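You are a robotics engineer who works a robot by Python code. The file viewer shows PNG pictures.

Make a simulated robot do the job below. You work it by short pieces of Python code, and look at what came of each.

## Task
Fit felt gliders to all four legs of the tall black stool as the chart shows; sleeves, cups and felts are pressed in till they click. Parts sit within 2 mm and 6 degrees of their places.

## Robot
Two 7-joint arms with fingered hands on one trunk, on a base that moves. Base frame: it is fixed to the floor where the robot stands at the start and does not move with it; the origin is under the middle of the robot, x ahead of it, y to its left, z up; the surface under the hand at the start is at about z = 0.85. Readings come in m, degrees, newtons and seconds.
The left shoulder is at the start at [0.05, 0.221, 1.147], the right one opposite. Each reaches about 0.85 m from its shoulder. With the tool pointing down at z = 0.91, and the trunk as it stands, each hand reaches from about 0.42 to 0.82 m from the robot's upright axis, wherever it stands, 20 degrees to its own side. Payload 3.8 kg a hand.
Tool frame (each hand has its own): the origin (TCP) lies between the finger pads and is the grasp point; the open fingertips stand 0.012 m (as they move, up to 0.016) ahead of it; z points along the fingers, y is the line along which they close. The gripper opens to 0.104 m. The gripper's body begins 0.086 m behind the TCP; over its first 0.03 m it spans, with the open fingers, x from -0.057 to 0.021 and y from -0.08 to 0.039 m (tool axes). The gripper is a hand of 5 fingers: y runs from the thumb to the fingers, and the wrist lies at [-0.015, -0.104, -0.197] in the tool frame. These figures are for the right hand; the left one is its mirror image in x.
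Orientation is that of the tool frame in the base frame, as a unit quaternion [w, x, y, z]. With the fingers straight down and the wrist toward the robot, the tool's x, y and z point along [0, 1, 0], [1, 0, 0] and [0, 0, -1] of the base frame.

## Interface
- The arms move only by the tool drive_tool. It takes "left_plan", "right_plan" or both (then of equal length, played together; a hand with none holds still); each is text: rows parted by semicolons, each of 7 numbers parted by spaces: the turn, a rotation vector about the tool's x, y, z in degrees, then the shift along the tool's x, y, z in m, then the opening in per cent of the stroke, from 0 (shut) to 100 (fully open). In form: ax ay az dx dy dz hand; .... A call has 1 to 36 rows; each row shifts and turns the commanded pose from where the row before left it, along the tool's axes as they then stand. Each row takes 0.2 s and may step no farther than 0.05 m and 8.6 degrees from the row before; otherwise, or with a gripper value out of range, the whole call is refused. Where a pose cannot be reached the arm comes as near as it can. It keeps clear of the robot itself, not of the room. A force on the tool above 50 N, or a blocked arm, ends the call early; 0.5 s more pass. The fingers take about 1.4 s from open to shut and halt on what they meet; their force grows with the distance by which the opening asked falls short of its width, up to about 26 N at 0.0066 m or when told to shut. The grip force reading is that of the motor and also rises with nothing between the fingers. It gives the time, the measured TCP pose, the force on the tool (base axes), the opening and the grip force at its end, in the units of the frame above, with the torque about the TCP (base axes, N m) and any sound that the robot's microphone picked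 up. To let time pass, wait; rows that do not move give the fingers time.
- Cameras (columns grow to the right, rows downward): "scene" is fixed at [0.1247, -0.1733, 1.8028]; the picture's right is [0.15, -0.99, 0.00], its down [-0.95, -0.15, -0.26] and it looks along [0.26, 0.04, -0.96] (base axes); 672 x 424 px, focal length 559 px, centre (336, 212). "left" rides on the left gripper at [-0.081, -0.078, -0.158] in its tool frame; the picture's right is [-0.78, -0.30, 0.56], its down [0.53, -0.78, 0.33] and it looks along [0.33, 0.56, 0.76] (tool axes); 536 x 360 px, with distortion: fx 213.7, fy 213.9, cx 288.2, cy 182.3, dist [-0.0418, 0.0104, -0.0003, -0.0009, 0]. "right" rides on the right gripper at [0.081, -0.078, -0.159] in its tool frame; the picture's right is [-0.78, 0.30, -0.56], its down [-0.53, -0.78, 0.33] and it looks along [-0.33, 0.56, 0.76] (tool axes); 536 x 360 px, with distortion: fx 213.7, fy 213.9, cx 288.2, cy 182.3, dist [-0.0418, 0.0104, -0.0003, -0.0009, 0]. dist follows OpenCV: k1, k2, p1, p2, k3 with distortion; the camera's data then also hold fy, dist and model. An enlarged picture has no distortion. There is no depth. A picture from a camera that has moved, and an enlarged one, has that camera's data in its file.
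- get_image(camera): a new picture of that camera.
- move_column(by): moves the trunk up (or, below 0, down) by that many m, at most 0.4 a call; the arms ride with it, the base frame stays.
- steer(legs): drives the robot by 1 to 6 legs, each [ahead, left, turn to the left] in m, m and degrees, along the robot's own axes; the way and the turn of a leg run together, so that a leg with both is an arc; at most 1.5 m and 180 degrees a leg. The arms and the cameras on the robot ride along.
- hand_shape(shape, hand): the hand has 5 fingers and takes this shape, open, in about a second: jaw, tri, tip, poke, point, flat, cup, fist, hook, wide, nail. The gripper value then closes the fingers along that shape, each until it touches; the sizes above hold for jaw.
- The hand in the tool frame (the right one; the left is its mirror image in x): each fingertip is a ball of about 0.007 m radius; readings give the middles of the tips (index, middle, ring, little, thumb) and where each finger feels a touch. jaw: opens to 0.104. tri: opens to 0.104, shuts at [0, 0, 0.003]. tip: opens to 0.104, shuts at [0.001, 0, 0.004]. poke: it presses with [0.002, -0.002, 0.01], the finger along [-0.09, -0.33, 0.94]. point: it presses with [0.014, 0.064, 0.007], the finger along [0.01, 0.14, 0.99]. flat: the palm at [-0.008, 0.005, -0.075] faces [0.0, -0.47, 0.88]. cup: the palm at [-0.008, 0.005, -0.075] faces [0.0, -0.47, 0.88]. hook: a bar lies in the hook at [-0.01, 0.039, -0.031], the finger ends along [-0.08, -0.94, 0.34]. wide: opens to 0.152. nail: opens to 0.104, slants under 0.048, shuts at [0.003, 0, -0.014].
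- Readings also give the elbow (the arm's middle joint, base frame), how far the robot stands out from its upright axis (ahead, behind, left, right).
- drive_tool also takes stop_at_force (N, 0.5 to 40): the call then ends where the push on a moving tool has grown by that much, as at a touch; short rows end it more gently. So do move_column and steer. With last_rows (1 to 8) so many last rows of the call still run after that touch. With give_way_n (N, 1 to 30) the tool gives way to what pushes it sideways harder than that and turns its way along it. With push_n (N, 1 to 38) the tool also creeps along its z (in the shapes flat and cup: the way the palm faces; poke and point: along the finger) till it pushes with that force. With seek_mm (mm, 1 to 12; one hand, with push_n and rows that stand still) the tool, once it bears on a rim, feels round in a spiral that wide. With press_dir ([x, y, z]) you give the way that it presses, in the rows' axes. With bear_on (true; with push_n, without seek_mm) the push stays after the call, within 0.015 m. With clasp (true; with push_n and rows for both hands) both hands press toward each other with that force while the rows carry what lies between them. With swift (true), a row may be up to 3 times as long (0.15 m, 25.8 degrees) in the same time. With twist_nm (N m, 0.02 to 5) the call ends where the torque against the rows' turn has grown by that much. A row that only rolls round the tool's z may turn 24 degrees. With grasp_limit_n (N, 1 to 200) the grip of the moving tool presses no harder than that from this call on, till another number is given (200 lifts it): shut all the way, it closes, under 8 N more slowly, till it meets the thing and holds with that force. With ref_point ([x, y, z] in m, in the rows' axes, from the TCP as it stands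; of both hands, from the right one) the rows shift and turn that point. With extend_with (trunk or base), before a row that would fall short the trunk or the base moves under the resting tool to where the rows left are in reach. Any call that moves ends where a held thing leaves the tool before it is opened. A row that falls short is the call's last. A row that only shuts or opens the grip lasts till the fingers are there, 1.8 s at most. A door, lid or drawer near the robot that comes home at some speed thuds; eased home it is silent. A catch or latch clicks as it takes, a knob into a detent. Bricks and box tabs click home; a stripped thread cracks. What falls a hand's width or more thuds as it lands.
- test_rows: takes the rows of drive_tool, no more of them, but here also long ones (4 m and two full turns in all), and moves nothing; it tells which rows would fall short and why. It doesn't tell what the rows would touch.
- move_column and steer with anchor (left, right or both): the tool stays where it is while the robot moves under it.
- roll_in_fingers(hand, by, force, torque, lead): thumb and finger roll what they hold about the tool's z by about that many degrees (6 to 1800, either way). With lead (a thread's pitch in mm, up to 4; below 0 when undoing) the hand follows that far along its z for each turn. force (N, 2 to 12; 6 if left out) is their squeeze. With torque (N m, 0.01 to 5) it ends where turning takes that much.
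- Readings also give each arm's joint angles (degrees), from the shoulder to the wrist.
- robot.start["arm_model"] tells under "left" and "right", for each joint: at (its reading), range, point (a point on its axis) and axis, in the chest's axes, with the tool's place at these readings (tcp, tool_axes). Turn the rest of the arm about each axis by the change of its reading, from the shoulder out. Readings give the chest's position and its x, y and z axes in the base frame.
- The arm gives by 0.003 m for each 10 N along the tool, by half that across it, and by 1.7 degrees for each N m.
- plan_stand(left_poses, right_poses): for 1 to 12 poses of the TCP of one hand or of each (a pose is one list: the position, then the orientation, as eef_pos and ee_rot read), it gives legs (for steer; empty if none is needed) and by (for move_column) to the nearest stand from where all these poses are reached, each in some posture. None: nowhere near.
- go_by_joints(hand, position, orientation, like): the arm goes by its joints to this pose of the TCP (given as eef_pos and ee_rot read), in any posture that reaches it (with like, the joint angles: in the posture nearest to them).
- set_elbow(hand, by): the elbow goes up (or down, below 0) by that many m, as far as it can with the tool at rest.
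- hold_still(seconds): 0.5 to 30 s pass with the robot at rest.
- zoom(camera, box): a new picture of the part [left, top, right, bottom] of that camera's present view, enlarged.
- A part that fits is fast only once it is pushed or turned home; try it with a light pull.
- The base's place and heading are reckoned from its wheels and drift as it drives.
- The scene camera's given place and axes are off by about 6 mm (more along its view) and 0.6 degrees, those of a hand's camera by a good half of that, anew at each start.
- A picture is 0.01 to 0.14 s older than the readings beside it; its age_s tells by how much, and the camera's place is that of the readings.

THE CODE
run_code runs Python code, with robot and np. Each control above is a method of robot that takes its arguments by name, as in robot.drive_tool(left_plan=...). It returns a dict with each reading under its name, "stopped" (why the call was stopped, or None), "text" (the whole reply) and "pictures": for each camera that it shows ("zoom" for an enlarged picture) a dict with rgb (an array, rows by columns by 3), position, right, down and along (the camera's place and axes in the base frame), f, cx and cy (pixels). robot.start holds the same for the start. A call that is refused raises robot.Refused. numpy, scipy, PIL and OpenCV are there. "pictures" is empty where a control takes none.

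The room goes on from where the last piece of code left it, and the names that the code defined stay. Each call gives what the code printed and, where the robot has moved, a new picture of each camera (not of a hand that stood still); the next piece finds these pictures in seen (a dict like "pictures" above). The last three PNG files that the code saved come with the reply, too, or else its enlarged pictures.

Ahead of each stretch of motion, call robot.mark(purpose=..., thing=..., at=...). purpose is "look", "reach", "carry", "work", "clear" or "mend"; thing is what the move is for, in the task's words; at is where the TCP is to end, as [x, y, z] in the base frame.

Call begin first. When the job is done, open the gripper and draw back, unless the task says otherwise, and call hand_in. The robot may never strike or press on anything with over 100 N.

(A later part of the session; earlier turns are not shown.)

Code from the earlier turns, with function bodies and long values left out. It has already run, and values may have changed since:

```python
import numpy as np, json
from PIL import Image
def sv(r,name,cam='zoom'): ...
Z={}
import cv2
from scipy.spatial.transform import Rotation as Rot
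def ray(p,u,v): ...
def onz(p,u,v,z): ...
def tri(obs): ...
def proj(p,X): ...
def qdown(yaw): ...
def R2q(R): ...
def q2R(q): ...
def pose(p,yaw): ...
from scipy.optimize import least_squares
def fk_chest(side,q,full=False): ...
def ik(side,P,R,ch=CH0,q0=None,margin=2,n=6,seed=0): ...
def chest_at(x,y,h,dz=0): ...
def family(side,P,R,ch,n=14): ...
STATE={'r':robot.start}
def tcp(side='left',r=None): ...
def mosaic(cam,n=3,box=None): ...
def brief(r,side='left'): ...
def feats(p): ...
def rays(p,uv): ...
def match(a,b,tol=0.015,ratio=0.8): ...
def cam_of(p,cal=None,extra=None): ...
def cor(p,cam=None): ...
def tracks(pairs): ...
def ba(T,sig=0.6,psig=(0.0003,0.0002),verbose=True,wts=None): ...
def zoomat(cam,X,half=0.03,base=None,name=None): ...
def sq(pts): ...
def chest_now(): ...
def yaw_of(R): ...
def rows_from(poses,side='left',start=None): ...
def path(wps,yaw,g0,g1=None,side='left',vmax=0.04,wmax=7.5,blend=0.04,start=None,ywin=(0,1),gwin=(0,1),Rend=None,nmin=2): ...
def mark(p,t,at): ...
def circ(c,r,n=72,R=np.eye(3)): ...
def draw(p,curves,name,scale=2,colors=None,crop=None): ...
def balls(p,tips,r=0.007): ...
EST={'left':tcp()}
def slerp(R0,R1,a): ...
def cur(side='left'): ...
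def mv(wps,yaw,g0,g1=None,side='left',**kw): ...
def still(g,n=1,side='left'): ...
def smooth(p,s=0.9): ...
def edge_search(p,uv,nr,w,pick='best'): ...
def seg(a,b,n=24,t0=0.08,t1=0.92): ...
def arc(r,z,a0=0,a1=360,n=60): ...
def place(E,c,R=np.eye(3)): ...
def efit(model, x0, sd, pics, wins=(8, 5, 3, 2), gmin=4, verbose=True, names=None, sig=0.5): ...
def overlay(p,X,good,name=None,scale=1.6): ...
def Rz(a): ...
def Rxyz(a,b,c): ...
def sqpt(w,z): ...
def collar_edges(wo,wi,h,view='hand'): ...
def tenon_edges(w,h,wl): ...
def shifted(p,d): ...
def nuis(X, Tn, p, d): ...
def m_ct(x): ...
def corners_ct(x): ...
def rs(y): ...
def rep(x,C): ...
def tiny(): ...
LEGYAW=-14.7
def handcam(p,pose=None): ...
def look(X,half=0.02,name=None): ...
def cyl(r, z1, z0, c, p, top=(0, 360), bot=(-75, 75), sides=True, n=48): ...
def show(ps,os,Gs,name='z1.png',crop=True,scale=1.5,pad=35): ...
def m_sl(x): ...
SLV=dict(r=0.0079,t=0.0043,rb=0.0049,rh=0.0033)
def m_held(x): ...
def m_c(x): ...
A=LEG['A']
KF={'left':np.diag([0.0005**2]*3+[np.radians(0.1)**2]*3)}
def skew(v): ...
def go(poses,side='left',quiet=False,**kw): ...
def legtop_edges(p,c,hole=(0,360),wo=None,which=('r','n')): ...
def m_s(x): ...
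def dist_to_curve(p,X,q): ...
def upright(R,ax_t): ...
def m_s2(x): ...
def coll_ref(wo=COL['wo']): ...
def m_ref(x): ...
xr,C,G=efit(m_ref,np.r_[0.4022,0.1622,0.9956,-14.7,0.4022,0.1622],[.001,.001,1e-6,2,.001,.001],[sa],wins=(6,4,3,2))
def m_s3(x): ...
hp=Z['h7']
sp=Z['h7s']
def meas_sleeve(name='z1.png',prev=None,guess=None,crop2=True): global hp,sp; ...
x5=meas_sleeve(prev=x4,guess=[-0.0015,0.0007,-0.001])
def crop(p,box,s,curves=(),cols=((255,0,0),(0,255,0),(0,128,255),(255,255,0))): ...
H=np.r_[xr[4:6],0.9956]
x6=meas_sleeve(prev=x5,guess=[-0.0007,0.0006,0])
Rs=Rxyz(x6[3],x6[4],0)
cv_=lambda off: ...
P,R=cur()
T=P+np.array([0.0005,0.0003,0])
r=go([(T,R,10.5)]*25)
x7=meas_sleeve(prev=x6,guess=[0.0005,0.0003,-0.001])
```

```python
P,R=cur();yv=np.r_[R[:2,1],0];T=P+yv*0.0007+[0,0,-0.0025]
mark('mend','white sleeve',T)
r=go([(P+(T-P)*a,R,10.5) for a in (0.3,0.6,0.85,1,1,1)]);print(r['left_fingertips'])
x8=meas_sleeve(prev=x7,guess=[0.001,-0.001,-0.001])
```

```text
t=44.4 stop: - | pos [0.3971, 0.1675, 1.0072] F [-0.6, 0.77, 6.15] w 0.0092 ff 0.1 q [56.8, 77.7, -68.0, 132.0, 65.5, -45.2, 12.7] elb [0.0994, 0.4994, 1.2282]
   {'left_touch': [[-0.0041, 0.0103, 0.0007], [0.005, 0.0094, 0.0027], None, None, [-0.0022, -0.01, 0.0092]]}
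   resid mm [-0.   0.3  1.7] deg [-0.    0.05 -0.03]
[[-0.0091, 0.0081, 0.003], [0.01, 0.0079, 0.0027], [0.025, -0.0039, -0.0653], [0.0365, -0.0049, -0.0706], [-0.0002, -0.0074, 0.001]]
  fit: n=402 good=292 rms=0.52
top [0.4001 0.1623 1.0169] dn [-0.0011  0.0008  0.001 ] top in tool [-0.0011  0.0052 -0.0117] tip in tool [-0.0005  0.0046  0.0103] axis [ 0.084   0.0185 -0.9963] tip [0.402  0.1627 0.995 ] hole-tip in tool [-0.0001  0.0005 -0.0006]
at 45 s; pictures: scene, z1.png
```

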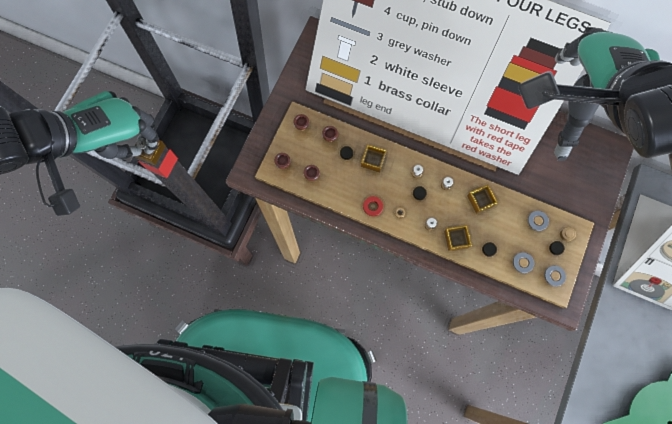

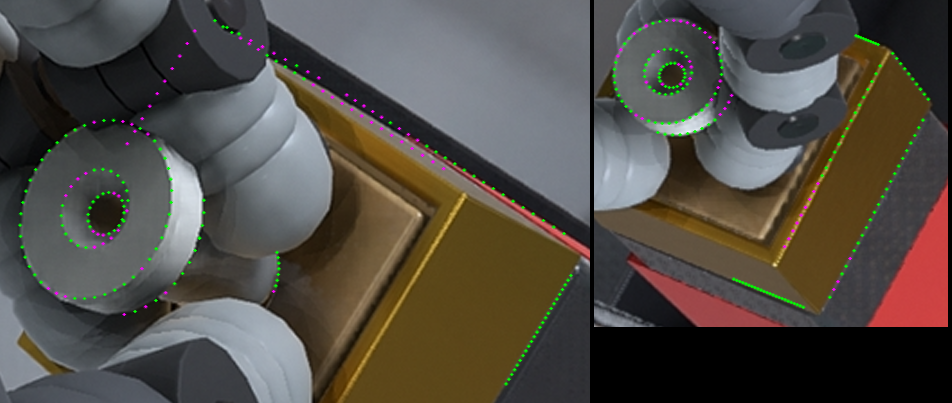

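```python
P,R=cur();r=STATE['r'];tips=r['left_fingertips'];tch=r['left_touch']
def ballc(p,X,rr):
    d=X-p['position'];d/=np.linalg.norm(d);u=np.cross(d,[0,0,1]);u/=np.linalg.norm(u);return circ(X,rr,48,R=np.c_[u,np.cross(d,u),d])
tp=[(-0.0088,0.0082,0.003),(0.0098,0.0082,0.0027),(0,-0.008,0.0014)]
def cvs(p,off): return [np.concatenate([ballc(p,P+R@np.array(t)+off,0.007) for t in tp]),np.array([P+R@np.array(t)+off for t in [(-0.0038,0.0096,0.0017),(0.005,0.009,0.0023),(-0.0018,-0.0104,0.0105)]])]
Image.fromarray(np.hstack([crop(hp,(130,60,380,310),2.8,cvs(hp,0)),crop(sp,(250,110,430,290),3.888,cvs(sp,-x8[5:8]))[:700]])).save('z1.png')
```

```text
at 45 s; pictures: z1.png
```

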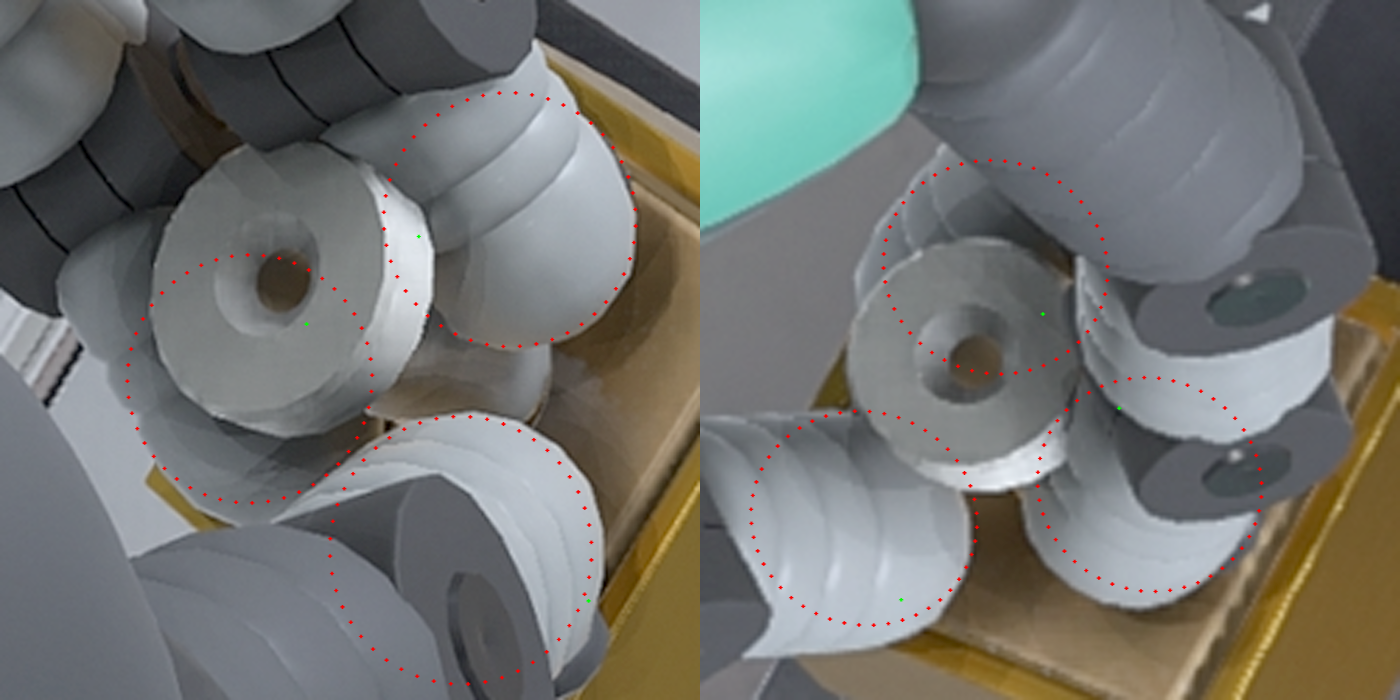

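```python
P,R=cur();piv=np.array([-0.0018,-0.0104,0.0105]);pw=P+R@piv
def rock(a,d):
    Rn=R@Rot.from_euler('x',a,degrees=True).as_matrix();return (pw-Rn@piv+R@np.array(d),Rn,10.5)
pp=[rock(a,np.array([0.0006,-0.0003,0.0003])*a/7) for a in (2,4,6,7,7,7)]
mark('mend','white sleeve',pp[-1][0])
r=go(pp);print(r['left_fingertips'],r['left_torque'])
x9=meas_sleeve(prev=x8,guess=[0.0015,-0.001,-0.002])
```

```text
t=45.9 stop: - | pos [0.3982, 0.166, 1.0088] F [-0.35, -0.7, 7.95] w 0.0106 ff 0.1 q [59.6, 72.2, -67.6, 129.2, 67.5, -55.5, 12.8] elb [0.1229, 0.4915, 1.2204]
   {'left_touch': [[-0.0084, 0.0082, 0.0067], [0.0046, 0.0082, 0.0038], None, None, None]}
   resid mm [-0.1 -1.1  4.5] deg [-0.44 -0.2  -0.12]
[[-0.0079, 0.0081, 0.0022], [0.01, 0.0079, 0.0027], [0.025, -0.0039, -0.0653], [0.0365, -0.0049, -0.0706], [0.0003, -0.008, 0.0007]] [-0.11, -0.02, 0.02]
  fit: n=402 good=214 rms=0.58
top [0.4053 0.162  1.011 ] dn [-0.0006  0.0005  0.0014] top in tool [ 0.0015  0.0075 -0.0039] tip in tool [0.0015 0.0065 0.0181] axis [-0.0306  0.0932 -0.9952] tip [0.4046 0.164  0.9891] hole-tip in tool [-0.0027 -0.0008 -0.0066]
at 46 s; pictures: scene, left, z1.png
```

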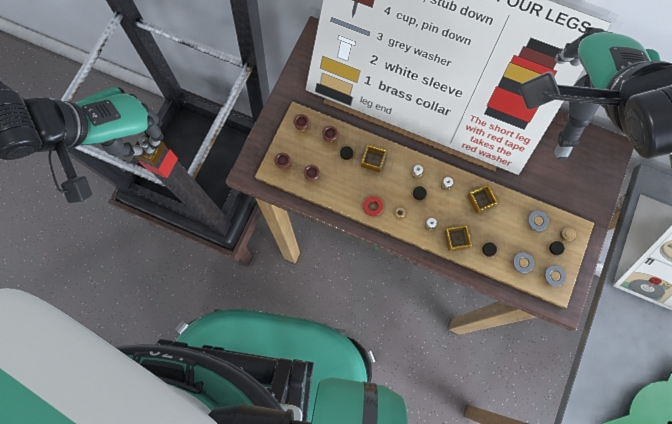

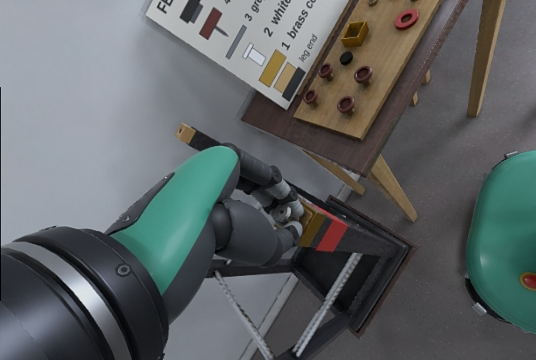

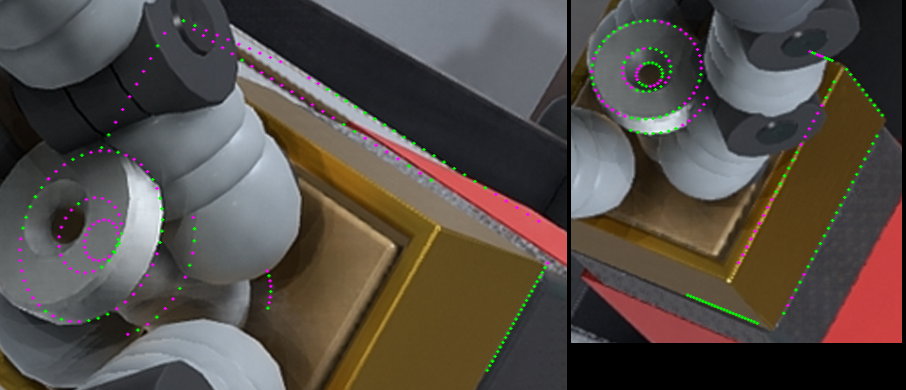

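```python
Image.fromarray(np.hstack([crop(hp,(130,60,400,330),2.0),crop(sp,(250,110,430,290),3.0)])).save('z2.png')
o=m_s3(x9);uvh=proj(hp,o[0][0]);a0=np.maximum(0,uvh.min(0)*1.8-20)/1.8
uh=a0+np.array([64,222])/1.8;uvs=proj(sp,o[1][0]);us=proj(sp,x9[:3])[0]
print(uh,us)
for dz in (0.001,0.003,0.004):
    q=dict(hp);q['position']=hp['position']-np.array([-0.001,0.001,dz]);print(dz,tri([(q,*uh),(sp,*us)]))
P,R=cur();print(P)
```

```text
[232.7874 144.3615] [332.019  190.9921]
0.001 (array([0.404 , 0.1604, 1.0164]), [0.0008172780337433076, 0.0008172780337434391])
0.003 (array([0.4043, 0.1607, 1.0147]), [0.00033686953707120094, 0.0003368695370711715])
0.004 (array([0.4044, 0.1609, 1.0138]), [9.666528873512188e-05, 9.66652887350044e-05])
[0.3983 0.1668 1.0088]
at 46 s; pictures: z2.png
```

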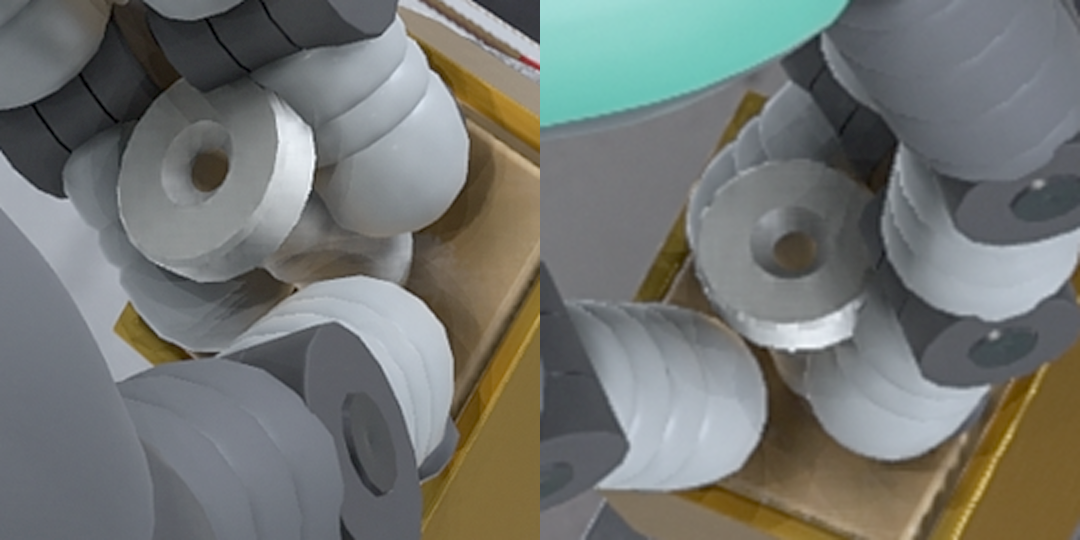

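```python
def ref_edges(i):
    T,B=coll_ref();t=sqpt(0.0295,0)
    E=[seg(B['fr'],B['nr'],16,0.1 if i else 0.45,0.95),seg(T['fr'],T['nr'],16,0.1 if i else 0.4,0.95),seg(T['nr'],B['nr'],10),seg(T['nr'],T['nl'],14,0.05,0.55 if i==0 else 0.8)]
    a=place(E,xr[:3],Rz(xr[3]));b=place([seg(t['nr'],t['fr'],14,0.08,0.55),seg(t['nr'],t['nl'],12,0.08,0.45 if i==0 else 0.8)],np.r_[xr[4:6],xr[2]],Rz(LEGYAW))
    return np.r_[a[0],b[0]],np.r_[a[1],b[1]]
def m_s3(x):
    Rs=Rxyz(x[3],x[4],0);c=x[:3];out=[]
    for i,p in enumerate([hp,sp]):
        E=cyl(0.0075,0,0,c,p,top=(0,360),bot=None,sides=False)+cyl(0.0033,0,0,c,p,bot=None,sides=False,n=24)+cyl(0.0079,0,-SLV['t'],c,p,top=None,bot=(-60,40),sides=False)+[arc(0.0018,-0.0017,n=20)]
        a=place(E,c,Rs);b=ref_edges(i)
        out.append((np.r_[a[0],b[0]]+(x[5:8] if i==0 else 0),np.r_[a[1],b[1]]))
    return out
def fit_sleeve(uh,us,dn,name='z1.png'):
    P,R=cur()
    def mr(d): X,Tn=ref_edges(0);return [(X+d,Tn)]
    dn,C,G=efit(mr,dn,[.001,.001,.0015],[hp],wins=(10,6,4,3,2),gmin=2.5)
    q=dict(hp);q['position']=hp['position']-dn;c0,e=tri([(q,*uh),(sp,*us)]);print('dn',dn,C,'tri',c0,e)
    x,C,G=efit(m_s3,np.r_[c0,0,0,dn,0],np.r_[.002,.002,.003,10,10,[.0007]*3,1],[hp,sp],wins=(6,4,3,2),gmin=2.5);show([hp,sp],m_s3(x),G,scale=1.6,pad=20,name=name)
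    ax=Rxyz(x[3],x[4],0)@[0,0,-1];top=x[:3]
    print('top',top,C[:3],'dn',x[5:8],'top in tool',R.T@(top+x[5:8]-P),'tip in tool',R.T@(top+ax*0.022+x[5:8]-P),'axis',ax,'tip',top+ax*0.022,'hole-tip in tool',R.T@(np.r_[xr[4:6],0.9956]-top-ax*0.022))
    return x
x9=fit_sleeve((228,142),(330.5,190.5),np.array([-0.001,0.001,0.002]))
```

```text
fit: n=82 good=53 rms=0.46
dn [-0.001   0.0005  0.002 ] [0.0006 0.0001 0.0011] tri [0.404  0.1607 1.0167] [0.0008511645016601246, 0.0008511645016600517]
  fit: n=374 good=204 rms=0.45
top [0.4042 0.1612 1.0174] [0.0002 0.0001 0.0003] dn [-0.001   0.0005  0.0021] top in tool [ 0.0003  0.0066 -0.011 ] tip in tool [0.0003 0.004  0.0109] axis [-0.0831  0.1458 -0.9858] tip [0.4024 0.1644 0.9957] hole-tip in tool [-0.0017  0.0014  0.    ]
at 46 s; pictures: z1.png
```

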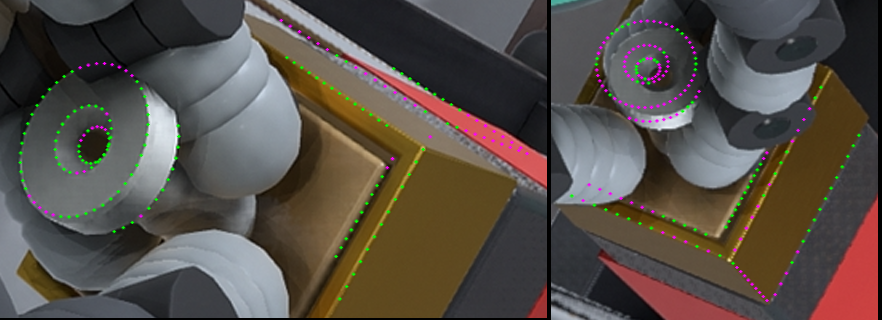

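```python
sp2=cor(zoomat('scene',A+[0,0,0.008],half=0.01))
print(sp2['f'],sp['f'])
def mr(d): X,Tn=ref_edges(0);return [(X+d,Tn)]
ims=[crop(sp,(290,170,390,270),5,[circ(H,0.0051,48)])]
for dz in (0.002,0.004):
    o,d=ray(hp,*proj(hp,xr[:3]+Rz(LEGYAW)@[-0.0148,-0.0148,0]+x9[5:8])[0]);dn=x9[5:8]+d*(dz-x9[7])/d[2];print(dn)
    ims.append(crop(hp,(260,140,360,240),5,[circ(H+dn,0.0051,48)]))
Image.fromarray(np.hstack(ims)).save('z1.png')
Image.fromarray(crop(hp,(250,20,536,357),2.2,[mr(x9[5:8])[0][0],mr(dn)[0][0]])).save('z2.png')
```

```text
3353.1 3353.1
[-0.001   0.0005  0.002 ]
[-0.0022  0.0005  0.004 ]
at 46 s; pictures: z1.png, z2.png
```

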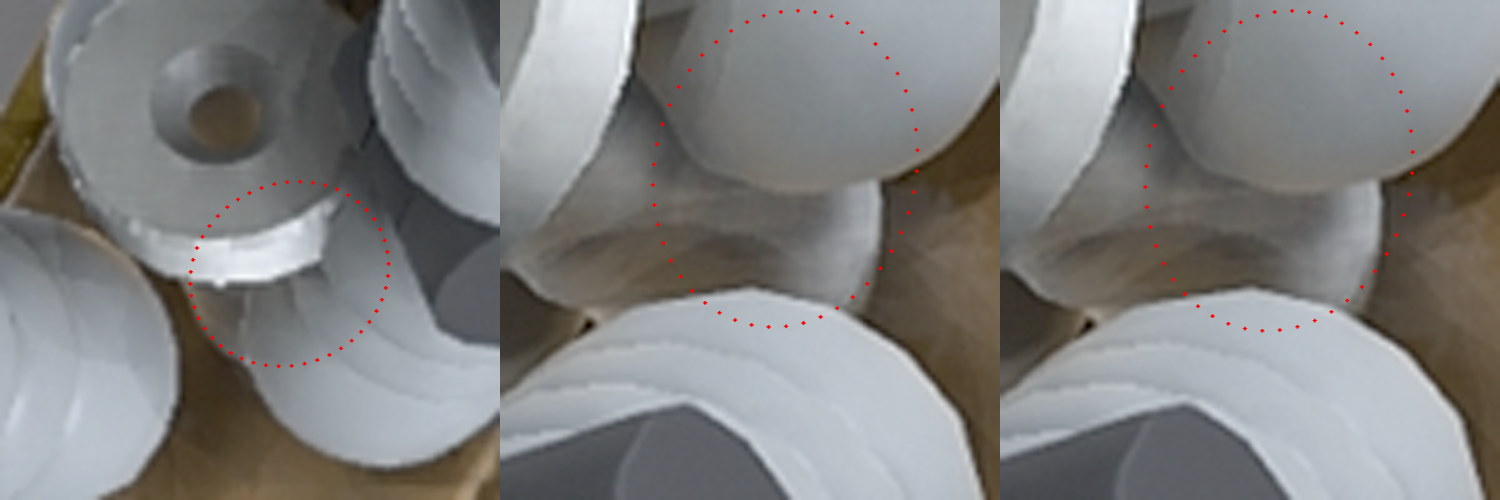

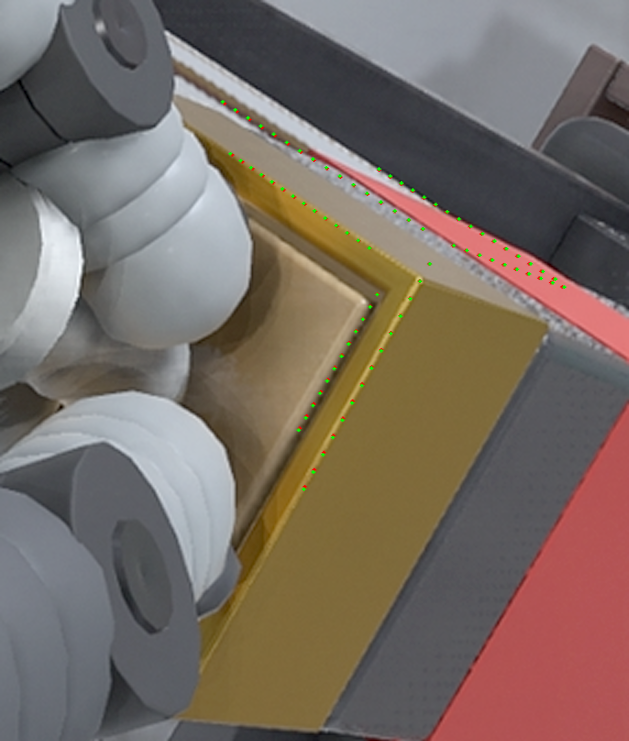

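```python
def ref_edges(i):
    T,B=coll_ref()
    E=[seg(B['nr'],B['nl'],20,0.05,0.95),seg(T['nr'],B['nr'],12),seg(T['nr'],T['nl'],14,0.05,0.7 if i==0 else 0.8),seg(T['fr'],T['nr'],16,0.1 if i else 0.3,0.95)]
    E+=[seg(T['nl'],B['nl'],10,0.3,0.9)] if i==0 else [seg(B['fr'],B['nr'],16),seg(T['fr'],B['fr'],10)]
    return place(E,xr[:3],Rz(xr[3]))
T_,B_=coll_ref();Xc=np.array([xr[:3]+Rz(xr[3])@np.array(q) for q in (T_['nr'],B_['nr'],B_['nl'])])
dn=least_squares(lambda d:(proj(hp,Xc+d)-[(442,147.3),(498.6,166.4),(397.7,350.9)]).ravel(),np.zeros(3));print(dn.x,dn.fun)
x9=fit_sleeve((228,142),(330.5,190.5),dn.x)
```

```text
[ 0.0015  0.0034 -0.0011] [-0.8972 -0.4286  1.4093  1.0756 -0.4413 -0.6163]
  fit: n=72 good=62 rms=0.52
dn [0.0006 0.0034 0.0005] [0.0003 0.0001 0.0006] tri [0.4022 0.1585 1.0198] [0.0002150703503113508, 0.00021507035031128116]
  fit: n=370 good=276 rms=0.48
top [0.4027 0.1583 1.0189] [0.0001 0.0001 0.0002] dn [0.0005 0.0034 0.0006] top in tool [ 0.0002  0.0066 -0.0111] tip in tool [0.0004 0.0039 0.0108] axis [-0.0811  0.152  -0.985 ] tip [0.4009 0.1616 0.9973] hole-tip in tool [0.0013 0.0006 0.0017]
at 46 s; pictures: z1.png
```

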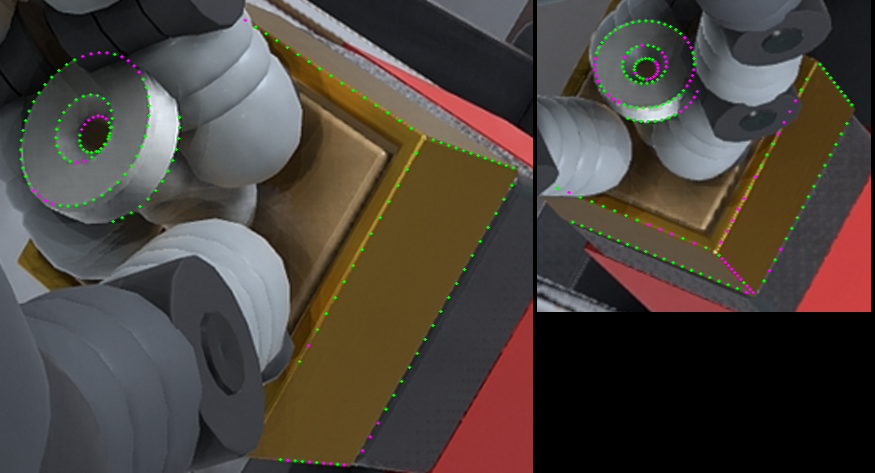

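```python
PL,RL=cur();F=PL+RL@np.array([0,0.005,-0.0111])
def Rpoint(az,pitch):
    d=np.array([np.cos(np.radians(az)),np.sin(np.radians(az)),0]);z=d*np.cos(np.radians(pitch))-np.array([0,0,1])*np.sin(np.radians(pitch))
    y=d*np.sin(np.radians(pitch))+np.array([0,0,1])*np.cos(np.radians(pitch));return np.c_[np.cross(y,z),y,z]
EST['right']=tcp('right');KF['right']=np.diag([0.0005**2]*3+[np.radians(0.2)**2]*3)
for az,pitch in [(55,30),(45,45)]:
    Rr=Rpoint(az,pitch);tipr=np.array([0.0056,0.058,0.0032])
    for back in (0.06,0.03,0.015,0.0):
        T=F+[0,0,0.008]-Rr@tipr-Rr[:,2]*back
        rows=rows_from([(T-Rr[:,2]*0.1,Rr,100),(T,Rr,100)],'right',start=EST['right'])
        t=robot.test_rows(right_plan=rows);print(az,pitch,back,t['text'][:420])
tiny()
```

```text
55 30 0.06 right hand would fall short: row 1, 2 (row 1: joint 4 at its end (1 is at the shoulder); short by 0.287 m and 49.0 degrees; another posture of the arm reaches the last pose; with extend_with the robot looks for a place from which the rows are in reach)
right fingertips at the last pose, as now bent (base frame): [[0.372, 0.12, 1.056], [0.387, 0.111, 1.057], [0.399, 0.099, 1.059], [0.401, 0.076, 1.067], [0.343, 0.068,
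55 30 0.03 right hand would fall short: row 1, 2 (row 1: joint 4 at its end (1 is at the shoulder); short by 0.297 m and 49.0 degrees; another posture of the arm reaches the last pose; with extend_with the robot looks for a place from which the rows are in reach)
right fingertips at the last pose, as now bent (base frame): [[0.387, 0.141, 1.041], [0.402, 0.133, 1.042], [0.413, 0.12, 1.044], [0.416, 0.097, 1.052], [0.358, 0.089,
55 30 0.015 right hand would fall short: row 1, 2 (row 1: joint 4 at its end (1 is at the shoulder); short by 0.299 m and 48.0 degrees; another posture of the arm reaches the last pose; with extend_with the robot looks for a place from which the rows are in reach)
right fingertips at the last pose, as now bent (base frame): [[0.394, 0.152, 1.034], [0.409, 0.143, 1.034], [0.421, 0.131, 1.036], [0.423, 0.108, 1.044], [0.365, 0.099
55 30 0.0 right hand would fall short: row 1, 2 (row 1: joint 4 at its end (1 is at the shoulder); short by 0.305 m and 47.0 degrees; another posture of the arm reaches the last pose; with extend_with the robot looks for a place from which the rows are in reach)
right fingertips at the last pose, as now bent (base frame): [[0.402, 0.162, 1.026], [0.416, 0.154, 1.027], [0.428, 0.141, 1.029], [0.431, 0.118, 1.037], [0.373, 0.11,
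45 45 0.06 right hand would fall short: row 1, 2 (row 1: joint 4 at its end (1 is at the shoulder); short by 0.302 m and 40.0 degrees; another posture of the arm reaches the last pose; with extend_with the robot looks for a place from which the rows are in reach)
right fingertips at the last pose, as now bent (base frame): [[0.372, 0.133, 1.069], [0.385, 0.122, 1.069], [0.395, 0.108, 1.072], [0.395, 0.087, 1.084], [0.317, 0.069
45 45 0.03 right hand would fall short: row 1, 2 (row 1: joint 4 at its end (1 is at the shoulder); short by 0.308 m and 39.0 degrees; another posture of the arm reaches the last pose; with extend_with the robot looks for a place from which the rows are in reach)
right fingertips at the last pose, as now bent (base frame): [[0.387, 0.148, 1.048], [0.4, 0.137, 1.048], [0.41, 0.123, 1.051], [0.41, 0.102, 1.063], [0.332, 0.084, 0.
45 45 0.015 right hand would fall short: row 1, 2 (row 1: joint 4 at its end (1 is at the shoulder); short by 0.31 m and 38.0 degrees; another posture of the arm reaches the last pose; with extend_with the robot looks for a place from which the rows are in reach)
right fingertips at the last pose, as now bent (base frame): [[0.394, 0.155, 1.037], [0.407, 0.144, 1.037], [0.417, 0.13, 1.04], [0.417, 0.109, 1.052], [0.339, 0.092, 0
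45 45 0.0 right hand would fall short: row 1, 2 (row 1: joint 4 at its end (1 is at the shoulder); short by 0.314 m and 38.0 degrees; another posture of the arm reaches the last pose; with extend_with the robot looks for a place from which the rows are in reach)
right fingertips at the last pose, as now bent (base frame): [[0.402, 0.163, 1.026], [0.415, 0.152, 1.026], [0.425, 0.138, 1.029], [0.425, 0.117, 1.041], [0.347, 0.099
at 46 s; pictures: scene
```

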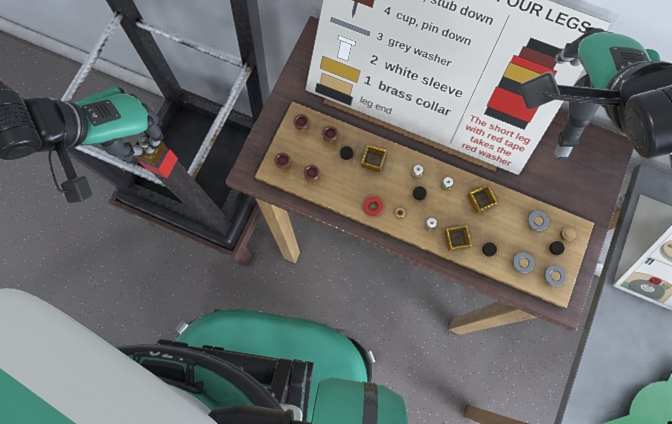

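```python
P,R=cur();wp=np.array([0.0003,0.0049,0.003])
Rn=Rz(-45)@Rot.from_euler('y',-2,degrees=True).as_matrix()@qdown(0)
print('thumb-down check (z of tool y):',Rn[2,1],R[2,1])
W=P+R@wp;Wt=np.r_[xr[4:6]+x9[5:7],W[2]+0.0002]
print('wedge now',W-x9[5:8],'move',Wt-W)
pp=[(W+(Wt-W)*a-slerp(R,Rn,a)@wp,slerp(R,Rn,a),10.5) for a in (0.3,0.6,0.85,1,1,1)]
mark('mend','white sleeve',pp[-1][0])
r=go(pp)
hp=look(A+[0,0,0.008],half=0.02);sp=cor(zoomat('scene',A+[0,0,0.008],half=0.02))
Image.fromarray(np.hstack([crop(hp,(130,40,536,357),1.7),crop(sp,(250,110,430,290),3.0)[:539]])).save('z2.png')
```

```text
thumb-down check (z of tool y): 0.03489949670250097 -0.04388356513306722
wedge now [0.4015 0.1604 1.005 ] move [0.0007 0.0018 0.0002]
t=47.6 stop: - | pos [0.3984, 0.1676, 1.0078] F [-1.7, -0.21, 7.06] w 0.0079 ff 0.0 q [57.4, 76.2, -67.1, 129.2, 71.7, -47.5, 8.8] elb [0.108, 0.4957, 1.2277]
   {'left_touch': [[-0.0049, 0.0104, 0.0076], [0.0057, 0.0087, 0.0032], None, None, [-0.0007, -0.0102, 0.0111]]}
   resid mm [-0.5 -1.3 -0.8] deg [-0.44 -0.1  -0.19]
at 48 s; pictures: scene, left, z2.png
```

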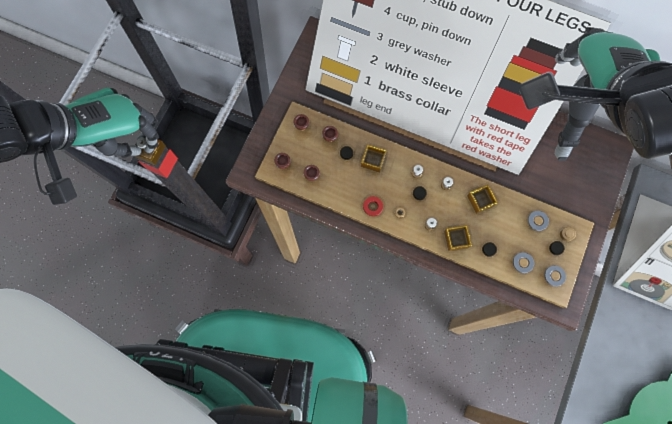

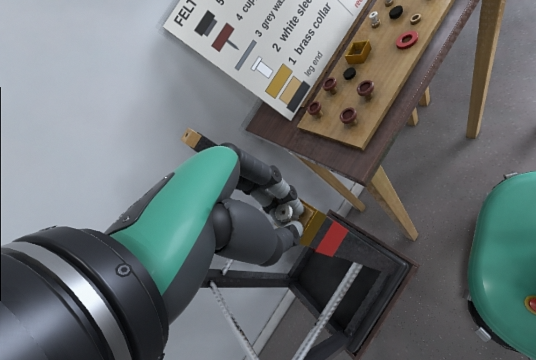

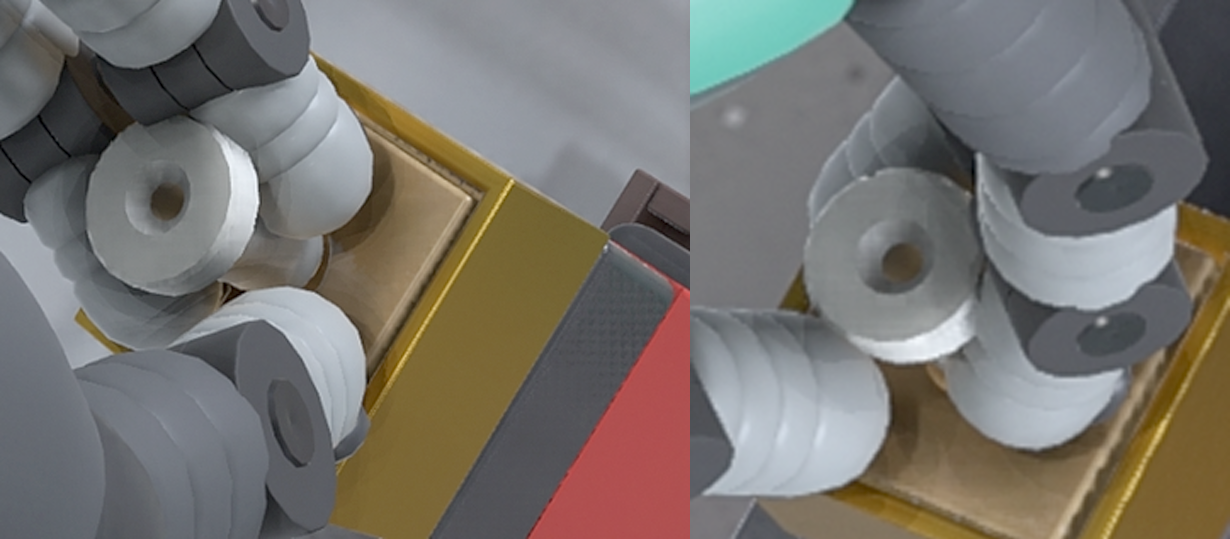

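```python
dn=least_squares(lambda d:np.r_[(proj(hp,Xc[:2]+d)-[(130+513/1.7,40+178/1.7),(130+610/1.7,40+233/1.7)]).ravel(),(d[2]-0.001)*1000],np.zeros(3));print(dn.x,dn.fun)
x10=fit_sleeve((130+158/1.7,40+198/1.7),(250+892/3-690/3,110+256/3),dn.x)
Rs=Rxyz(x10[3],x10[4],0)
cv_=lambda off:[circ(H+off,0.0051,36),circ(x10[:3]+off+Rs@[0,0,-0.022],0.0047,36,R=Rs)]
Image.fromarray(np.hstack([crop(hp,(235,135,355,245),4,cv_(x10[5:8])),crop(sp,(280,180,400,290),4,cv_(0))])).save('z2.png')
```

```text
[0.0014 0.002  0.0007] [-0.6362 -0.4271  0.6599  0.4439 -0.2919]
  fit: n=72 good=61 rms=0.40
dn [0.0015 0.0022 0.0001] [0.0003 0.0001 0.0006] tri [0.4011 0.1623 1.018 ] [0.000106012131164177, 0.00010601213116409944]
  fit: n=370 good=287 rms=0.47
top [0.4012 0.1622 1.018 ] [0.0001 0.0001 0.0002] dn [ 0.0016  0.0022 -0.0001] top in tool [-0.0002  0.0062 -0.0095] tip in tool [0.001  0.0067 0.0125] axis [ 0.0832 -0.0047 -0.9965] tip [0.403  0.1621 0.9961] hole-tip in tool [-0.0005 -0.0007  0.0005]
at 48 s; pictures: z1.png, z2.png
```

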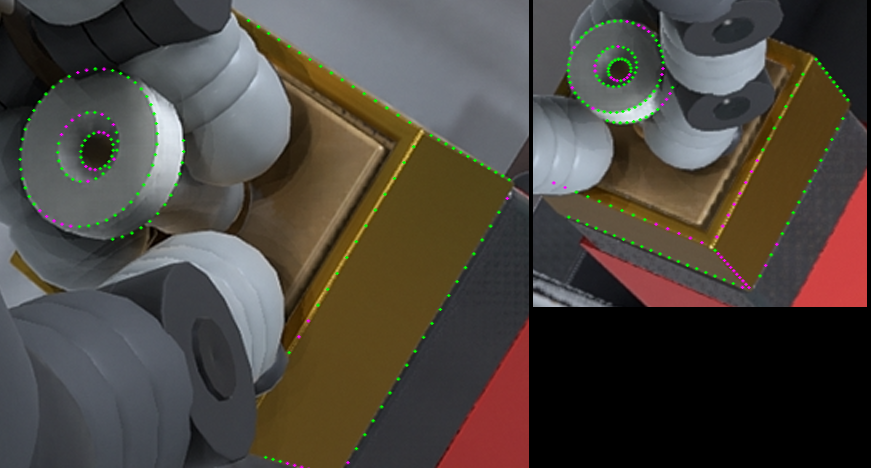

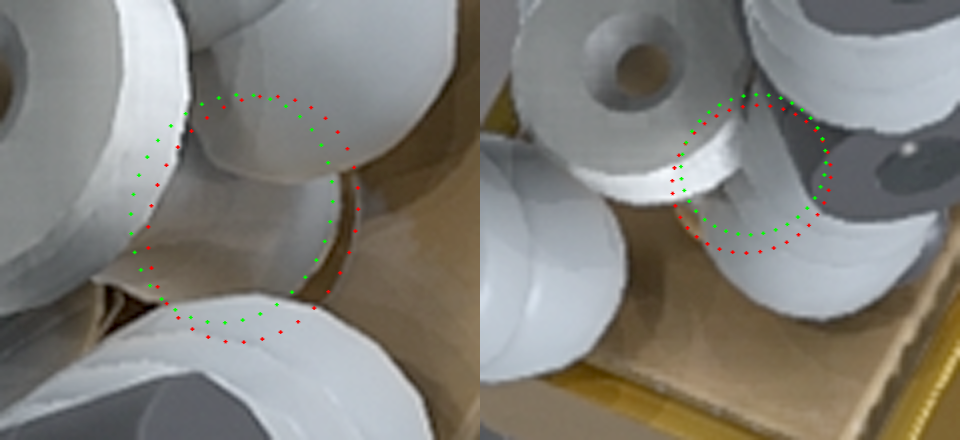

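```python
Fs=np.array([0.4022,0.1622,1.018])
for az,pitch in [(45,35),(40,30),(45,45)]:
    Rr=Rpoint(az,pitch);d=np.array([np.cos(np.radians(az)),np.sin(np.radians(az)),0]);tipr=np.array([0.002,-0.002,0.01])
    T=Fs+[0,0,0.006]-Rr@tipr;T1=T-d*0.05+[0,0,0.012]
    pp=mv([(0.43,-0.12,1.14),T1-d*0.05+[0,0,0.02],T1,T,T-[0,0,0.025]],0,100,100,side='right',Rend=Rr,ywin=(0,0.8),blend=0.08)
    t=robot.test_rows(right_plan=rows_from(pp,'right',start=EST['right']));print(az,pitch,len(pp),t['text'][:500])
tiny()
```

```text
45 35 19 right hand would fall short: row 9, 10, 11, 12, 13, 14 (row 9: joint 4 at its end (1 is at the shoulder); short by 0.039 m and 5.0 degrees; another posture of the arm reaches the last pose; with extend_with the robot looks for a place from which the rows are in reach)
right fingertips at the last pose, as now bent (base frame): [[0.421, 0.185, 1.051], [0.434, 0.174, 1.051], [0.443, 0.16, 1.053], [0.442, 0.137, 1.063], [0.377, 0.133, 0.955]]
40 30 19 right hand would fall short: row 8, 9, 10, 11, 12, 13, 14, 15 (row 8: joint 4 at its end (1 is at the shoulder); short by 0.035 m and 5.0 degrees; another posture of the arm reaches the last pose; with extend_with the robot looks for a place from which the rows are in reach)
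right fingertips at the last pose, as now bent (base frame): [[0.418, 0.18, 1.053], [0.43, 0.168, 1.053], [0.439, 0.153, 1.055], [0.435, 0.13, 1.063], [0.377, 0.137, 0.952]]
45 45 19 right hand would fall short: row 9, 10, 11, 12, 13, 14 (row 9: joint 4 at its end (1 is at the shoulder); short by 0.01 m and 1.0 degrees; another posture of the arm reaches the last pose; with extend_with the robot looks for a place from which the rows are in reach)
right fingertips at the last pose, as now bent (base frame): [[0.426, 0.191, 1.045], [0.439, 0.18, 1.045], [0.449, 0.166, 1.048], [0.449, 0.145, 1.06], [0.372, 0.128, 0.963]]
at 48 s; pictures: scene
```

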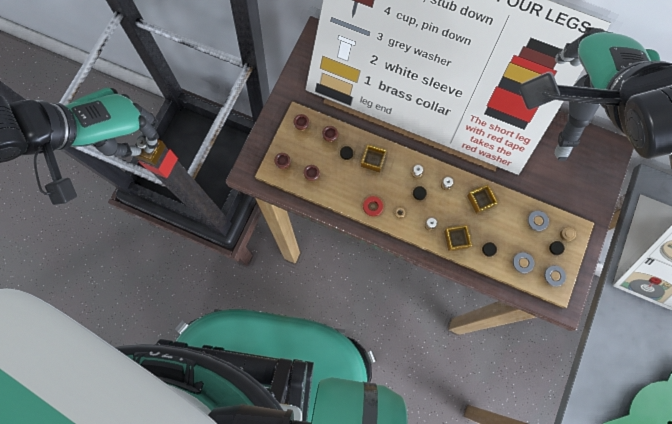

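```python
for az,pitch,via in [(40,42,[(0.47,-0.1,1.07)]),(40,38,[(0.47,-0.1,1.06)]),(45,40,[(0.47,-0.1,1.06)])]:
    Rr=Rpoint(az,pitch);d=np.array([np.cos(np.radians(az)),np.sin(np.radians(az)),0])
    T=Fs+[0,0,0.006]-Rr@tipr;T1=T-d*0.045+[0,0,0.014]
    pp=mv(via+[T1+[0.0,-0.06,0.005],T1,T,T-[0,0,0.025]],0,100,100,side='right',Rend=Rr,ywin=(0,0.85),blend=0.08)
    t=robot.test_rows(right_plan=rows_from(pp,'right',start=EST['right']));print(az,pitch,len(pp),t['text'][:200])
    e,q=ik('right',T,Rr,chest_now(),q0=STATE['r']['right_joint angles'],n=1);ch=chest_now();print(e,q.round(),ch[1]@fk_chest('right',q,True)[2][3]+ch[0])
tiny()
```

```text
40 42 19 right hand would fall short: row 14, 15, 16, 17, 18, 19 (row 14: joint 1, 2 at its end (1 is at the shoulder); short by 0.03 m and 3.0 degrees; another posture of the arm reaches the last pose; with e
0.1203824164854332 [-64. 145.  46. 135. -24. -49. 129.] [ 0.2566 -0.3707  1.3561]
40 38 19 right hand would fall short: row 14, 15, 16, 17, 18, 19 (row 14: joint 1, 2 at its end (1 is at the shoulder); short by 0.04 m and 5.0 degrees; another posture of the arm reaches the last pose; with e
9.06353360781855e-05 [  7.  12. -53. 117. -28. -27.  37.] [ 0.0615 -0.2594  0.9845]
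45 40 19 right hand would fall short: row 14, 15, 16, 17, 18, 19 (row 14: joint 1, 2 at its end (1 is at the shoulder); short by 0.02 m and 2.0 degrees; another posture of the arm reaches the last pose; with e
2.9985471342848322e-05 [ 11.  15. -52. 118. -13. -27.  29.] [ 0.0817 -0.2741  0.9907]
at 48 s; pictures: scene
```

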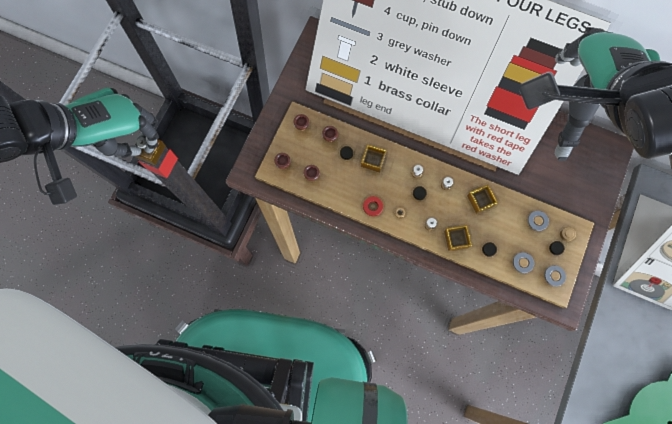

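```python
az,pitch=42,40
Rr=Rpoint(az,pitch);dR=np.array([np.cos(np.radians(az)),np.sin(np.radians(az)),0])
T=Fs+[0,0,0.006]-Rr@tipr;T1=T-dR*0.055+[0,0,0.018];ch=chest_now()
e,qg=ik('right',T1,Rr,ch,q0=[5,18,-45,120,-13,-27,29],n=1);print(e,qg.round(),T1)
q0=np.array(STATE['r']['right_joint angles'])
for a in np.linspace(0,1,9):
    p,r_,pts,_=fk_chest('right',q0+(qg-q0)*a,True);p=ch[1]@p+ch[0];r_=ch[1]@r_
    print(round(a,2),p.round(3),'cam',(p+r_@[0.081,-0.078,-0.159]).round(2),'elb',(ch[1]@pts[3]+ch[0]).round(2),'z',r_[:,2].round(2))
tiny()
```

```text
9.587869435386575e-06 [  0.  19. -50. 130. -17. -31.  26.] [0.3579 0.1196 1.05  ]
0.0 [ 0.449 -0.389  1.229] cam [ 0.37 -0.31  1.39] elb [ 0.04 -0.5   1.35] z [ 0.  0. -1.]
0.12 [ 0.463 -0.397  1.142] cam [ 0.38 -0.32  1.3 ] elb [ 0.05 -0.51  1.29] z [ 0.02 -0.01 -1.  ]
0.25 [ 0.469 -0.376  1.059] cam [ 0.38 -0.3   1.21] elb [ 0.05 -0.51  1.23] z [ 0.04 -0.02 -1.  ]
0.38 [ 0.468 -0.326  0.989] cam [ 0.36 -0.26  1.14] elb [ 0.05 -0.5   1.17] z [ 0.08 -0.01 -1.  ]
0.5 [ 0.46  -0.252  0.939] cam [ 0.34 -0.2   1.08] elb [ 0.05 -0.47  1.12] z [ 0.15  0.03 -0.99]
0.62 [ 0.445 -0.16   0.918] cam [ 0.3  -0.13  1.05] elb [ 0.05 -0.44  1.08] z [ 0.25  0.11 -0.96]
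0.75 [ 0.423 -0.06   0.928] cam [ 0.26 -0.06  1.04] elb [ 0.04 -0.39  1.04] z [ 0.35  0.23 -0.91]
0.88 [0.394 0.038 0.973] cam [0.22 0.01 1.06] elb [ 0.04 -0.35  1.01] z [ 0.47  0.37 -0.8 ]
1.0 [0.358 0.12  1.05 ] cam [0.18 0.06 1.09] elb [ 0.03 -0.29  0.99] z [ 0.57  0.51 -0.64]
at 48 s; pictures: none, as the robot has not moved
```

```python
for Pm,azm,pm in [((0.46,-0.08,1.16),25,45),((0.48,-0.12,1.2),20,45),((0.5,-0.15,1.18),15,55)]:
    Rm=Rpoint(azm,pm);e,qm=ik('right',Pm,Rm,ch,q0=[15,25,-30,120,0,-45,20],n=1)
    tr=[]
    for a in np.linspace(0,1,7):
        p,r_,pts,_=fk_chest('right',q0+(qm-q0)*a,True);tr.append(ch[1]@p+ch[0])
    print(round(e,4),qm.round(),np.array(tr).round(2).tolist())
tiny()
```

```text
0.0001 [ 11.  34. -18. 142.  15. -53.  25.] [[0.45, -0.39, 1.23], [0.46, -0.38, 1.17], [0.47, -0.34, 1.12], [0.48, -0.28, 1.09], [0.48, -0.21, 1.08], [0.47, -0.14, 1.11], [0.46, -0.08, 1.16]]
0.0 [ 18.  35. -13. 141.  20. -60.  25.] [[0.45, -0.39, 1.23], [0.46, -0.38, 1.18], [0.47, -0.35, 1.14], [0.48, -0.3, 1.12], [0.49, -0.24, 1.13], [0.49, -0.18, 1.15], [0.48, -0.12, 1.2]]
0.0 [ 24.  34. -12. 135.  24. -71.  24.] [[0.45, -0.39, 1.23], [0.46, -0.38, 1.18], [0.47, -0.36, 1.15], [0.48, -0.32, 1.13], [0.49, -0.27, 1.12], [0.5, -0.21, 1.14], [0.5, -0.15, 1.18]]
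at 48 s; pictures: none, as the robot has not moved
```

```python
mark('mend','white sleeve',T)
r=robot.hand_shape(shape='poke',hand='right');STATE['r']=r;print(r['right_fingertips'],r['right_width'])
Pm=np.array((0.49,-0.1,1.12));Rm=Rpoint(25,50);e,qm=ik('right',Pm,Rm,ch,q0=[15,25,-30,120,0,-45,20],n=1);print(e,qm.round())
r=robot.go_by_joints(hand='right',position=Pm.tolist(),orientation=R2q(Rm),like=[float(v) for v in qm]);brief(r,'right')
EST['right']=(Pm*0.5+tcp('right')[0]*0.5,slerp(Rm,tcp('right')[1],0.3))
pp=mv([T1+[0.01,-0.07,0.01],T1],0,100,100,side='right',Rend=Rr,ywin=(0,0.85),blend=0.06)
chk=pp+[(T,Rr,100),(T-[0,0,0.025],Rr,100)]
t=robot.test_rows(right_plan=rows_from(chk,'right',start=EST['right']));print(t['text'][:300])
if 'every row is in reach' in t['text']:
    r=go(pp,'right');print(r['right_fingertips'],r['left_ft_force'])
tiny()
```

```text
[[0.0017, 0.0037, 0.0045], [-0.0105, -0.0044, -0.042], [-0.0251, -0.0063, -0.053], [-0.0371, -0.0098, -0.056], [0.0102, 0.0, -0.036]] 0.0
4.073190489767529e-05 [ 13.  37. -18. 134.  21. -50.  23.]
stopped: None | time_s=52.0 eef_pos=[0.4891, -0.101, 1.1202] ee_rot=[0.183, 0.506, 0.792, 0.288] ft_force=[0.0, -0.6, 0.1] torque=[-0.01, 0.0, -0.01] width=0.0 finger_force=0.0 joint angles=[34.4, 61.1, -43.1, 134.4, 11.9, -42.8, 56.3] elbow=[0.122, -0.4652, 1.1482]
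  extra: {'left_touch': [[-0.006, 0.0089, 0.0063], [0.0054, 0.0093, 0.0034], None, None, [-0.0006, -0.0109, 0.01]]}
every row is in reach
right fingertips at the last pose, as now bent (base frame): [[0.4, 0.16, 1.005], [0.377, 0.124, 1.034], [0.381, 0.107, 1.037], [0.385, 0.094, 1.04], [0.371, 0.139, 1.031]]
t=54.2 stop: - | pos [0.3586, 0.1201, 1.0499] F [-0.3, -0.9, 0.8] w 0.0 ff 0.0 q [17.1, 28.7, -63.3, 130.4, -30.3, -38.3, 53.4] elb [0.1022, -0.3395, 1.0161]
   {'left_touch': [[-0.0059, 0.0086, 0.0066], [0.0041, 0.0097, 0.0021], None, None, [-0.0001, -0.0101, 0.0097]]}
   resid mm [ 0.7  0.5 -0.1] deg [-0.26 -0.05 -0.26]
[[0.0029, 0.0001, 0.0024], [-0.0087, -0.0042, -0.047], [-0.0252, -0.0065, -0.055], [-0.037, -0.0079, -0.0614], [0.0065, -0.0028, -0.0418]] [-0.8, 0.3, 7.3]
at 54 s; pictures: scene, right
```

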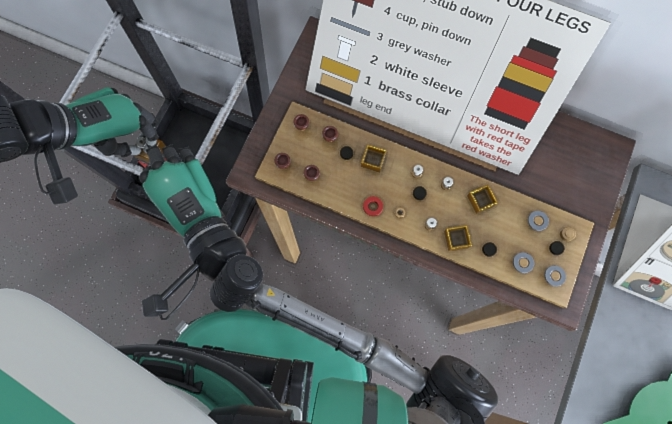

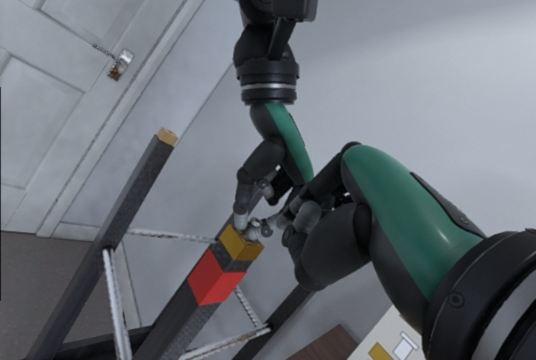

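```python
rp=cor(zoomat('right',A+[-0.012,-0.01,0.025],half=0.04));hp=look(A+[-0.018,-0.015,0.03],half=0.035);sp=cor(zoomat('scene',A+[-0.015,-0.012,0.02],half=0.02))
Pr,Rr_=cur('right');tipc=Pr+Rr_@np.array(STATE['r']['right_fingertips'][0]);print(tipc)
Rs=Rxyz(x10[3],x10[4],0)
def cv2_(p,off): return [ballc(p,tipc+off,0.007),circ(x10[:3]+off,0.0075,36,R=Rs),ref_edges(1)[0]+off]
Image.fromarray(crop(rp,(0,0,536,357),1.7,cv2_(rp,0))).save('z1.png')
Image.fromarray(np.hstack([crop(hp,(0,0,536,357),1.187,cv2_(hp,x10[5:8])),crop(sp,(100,0,600,424),1.0,cv2_(sp,0))])).save('z2.png')
```

```text
[0.3581 0.1234 1.0483]
at 54 s; pictures: z1.png, z2.png
```

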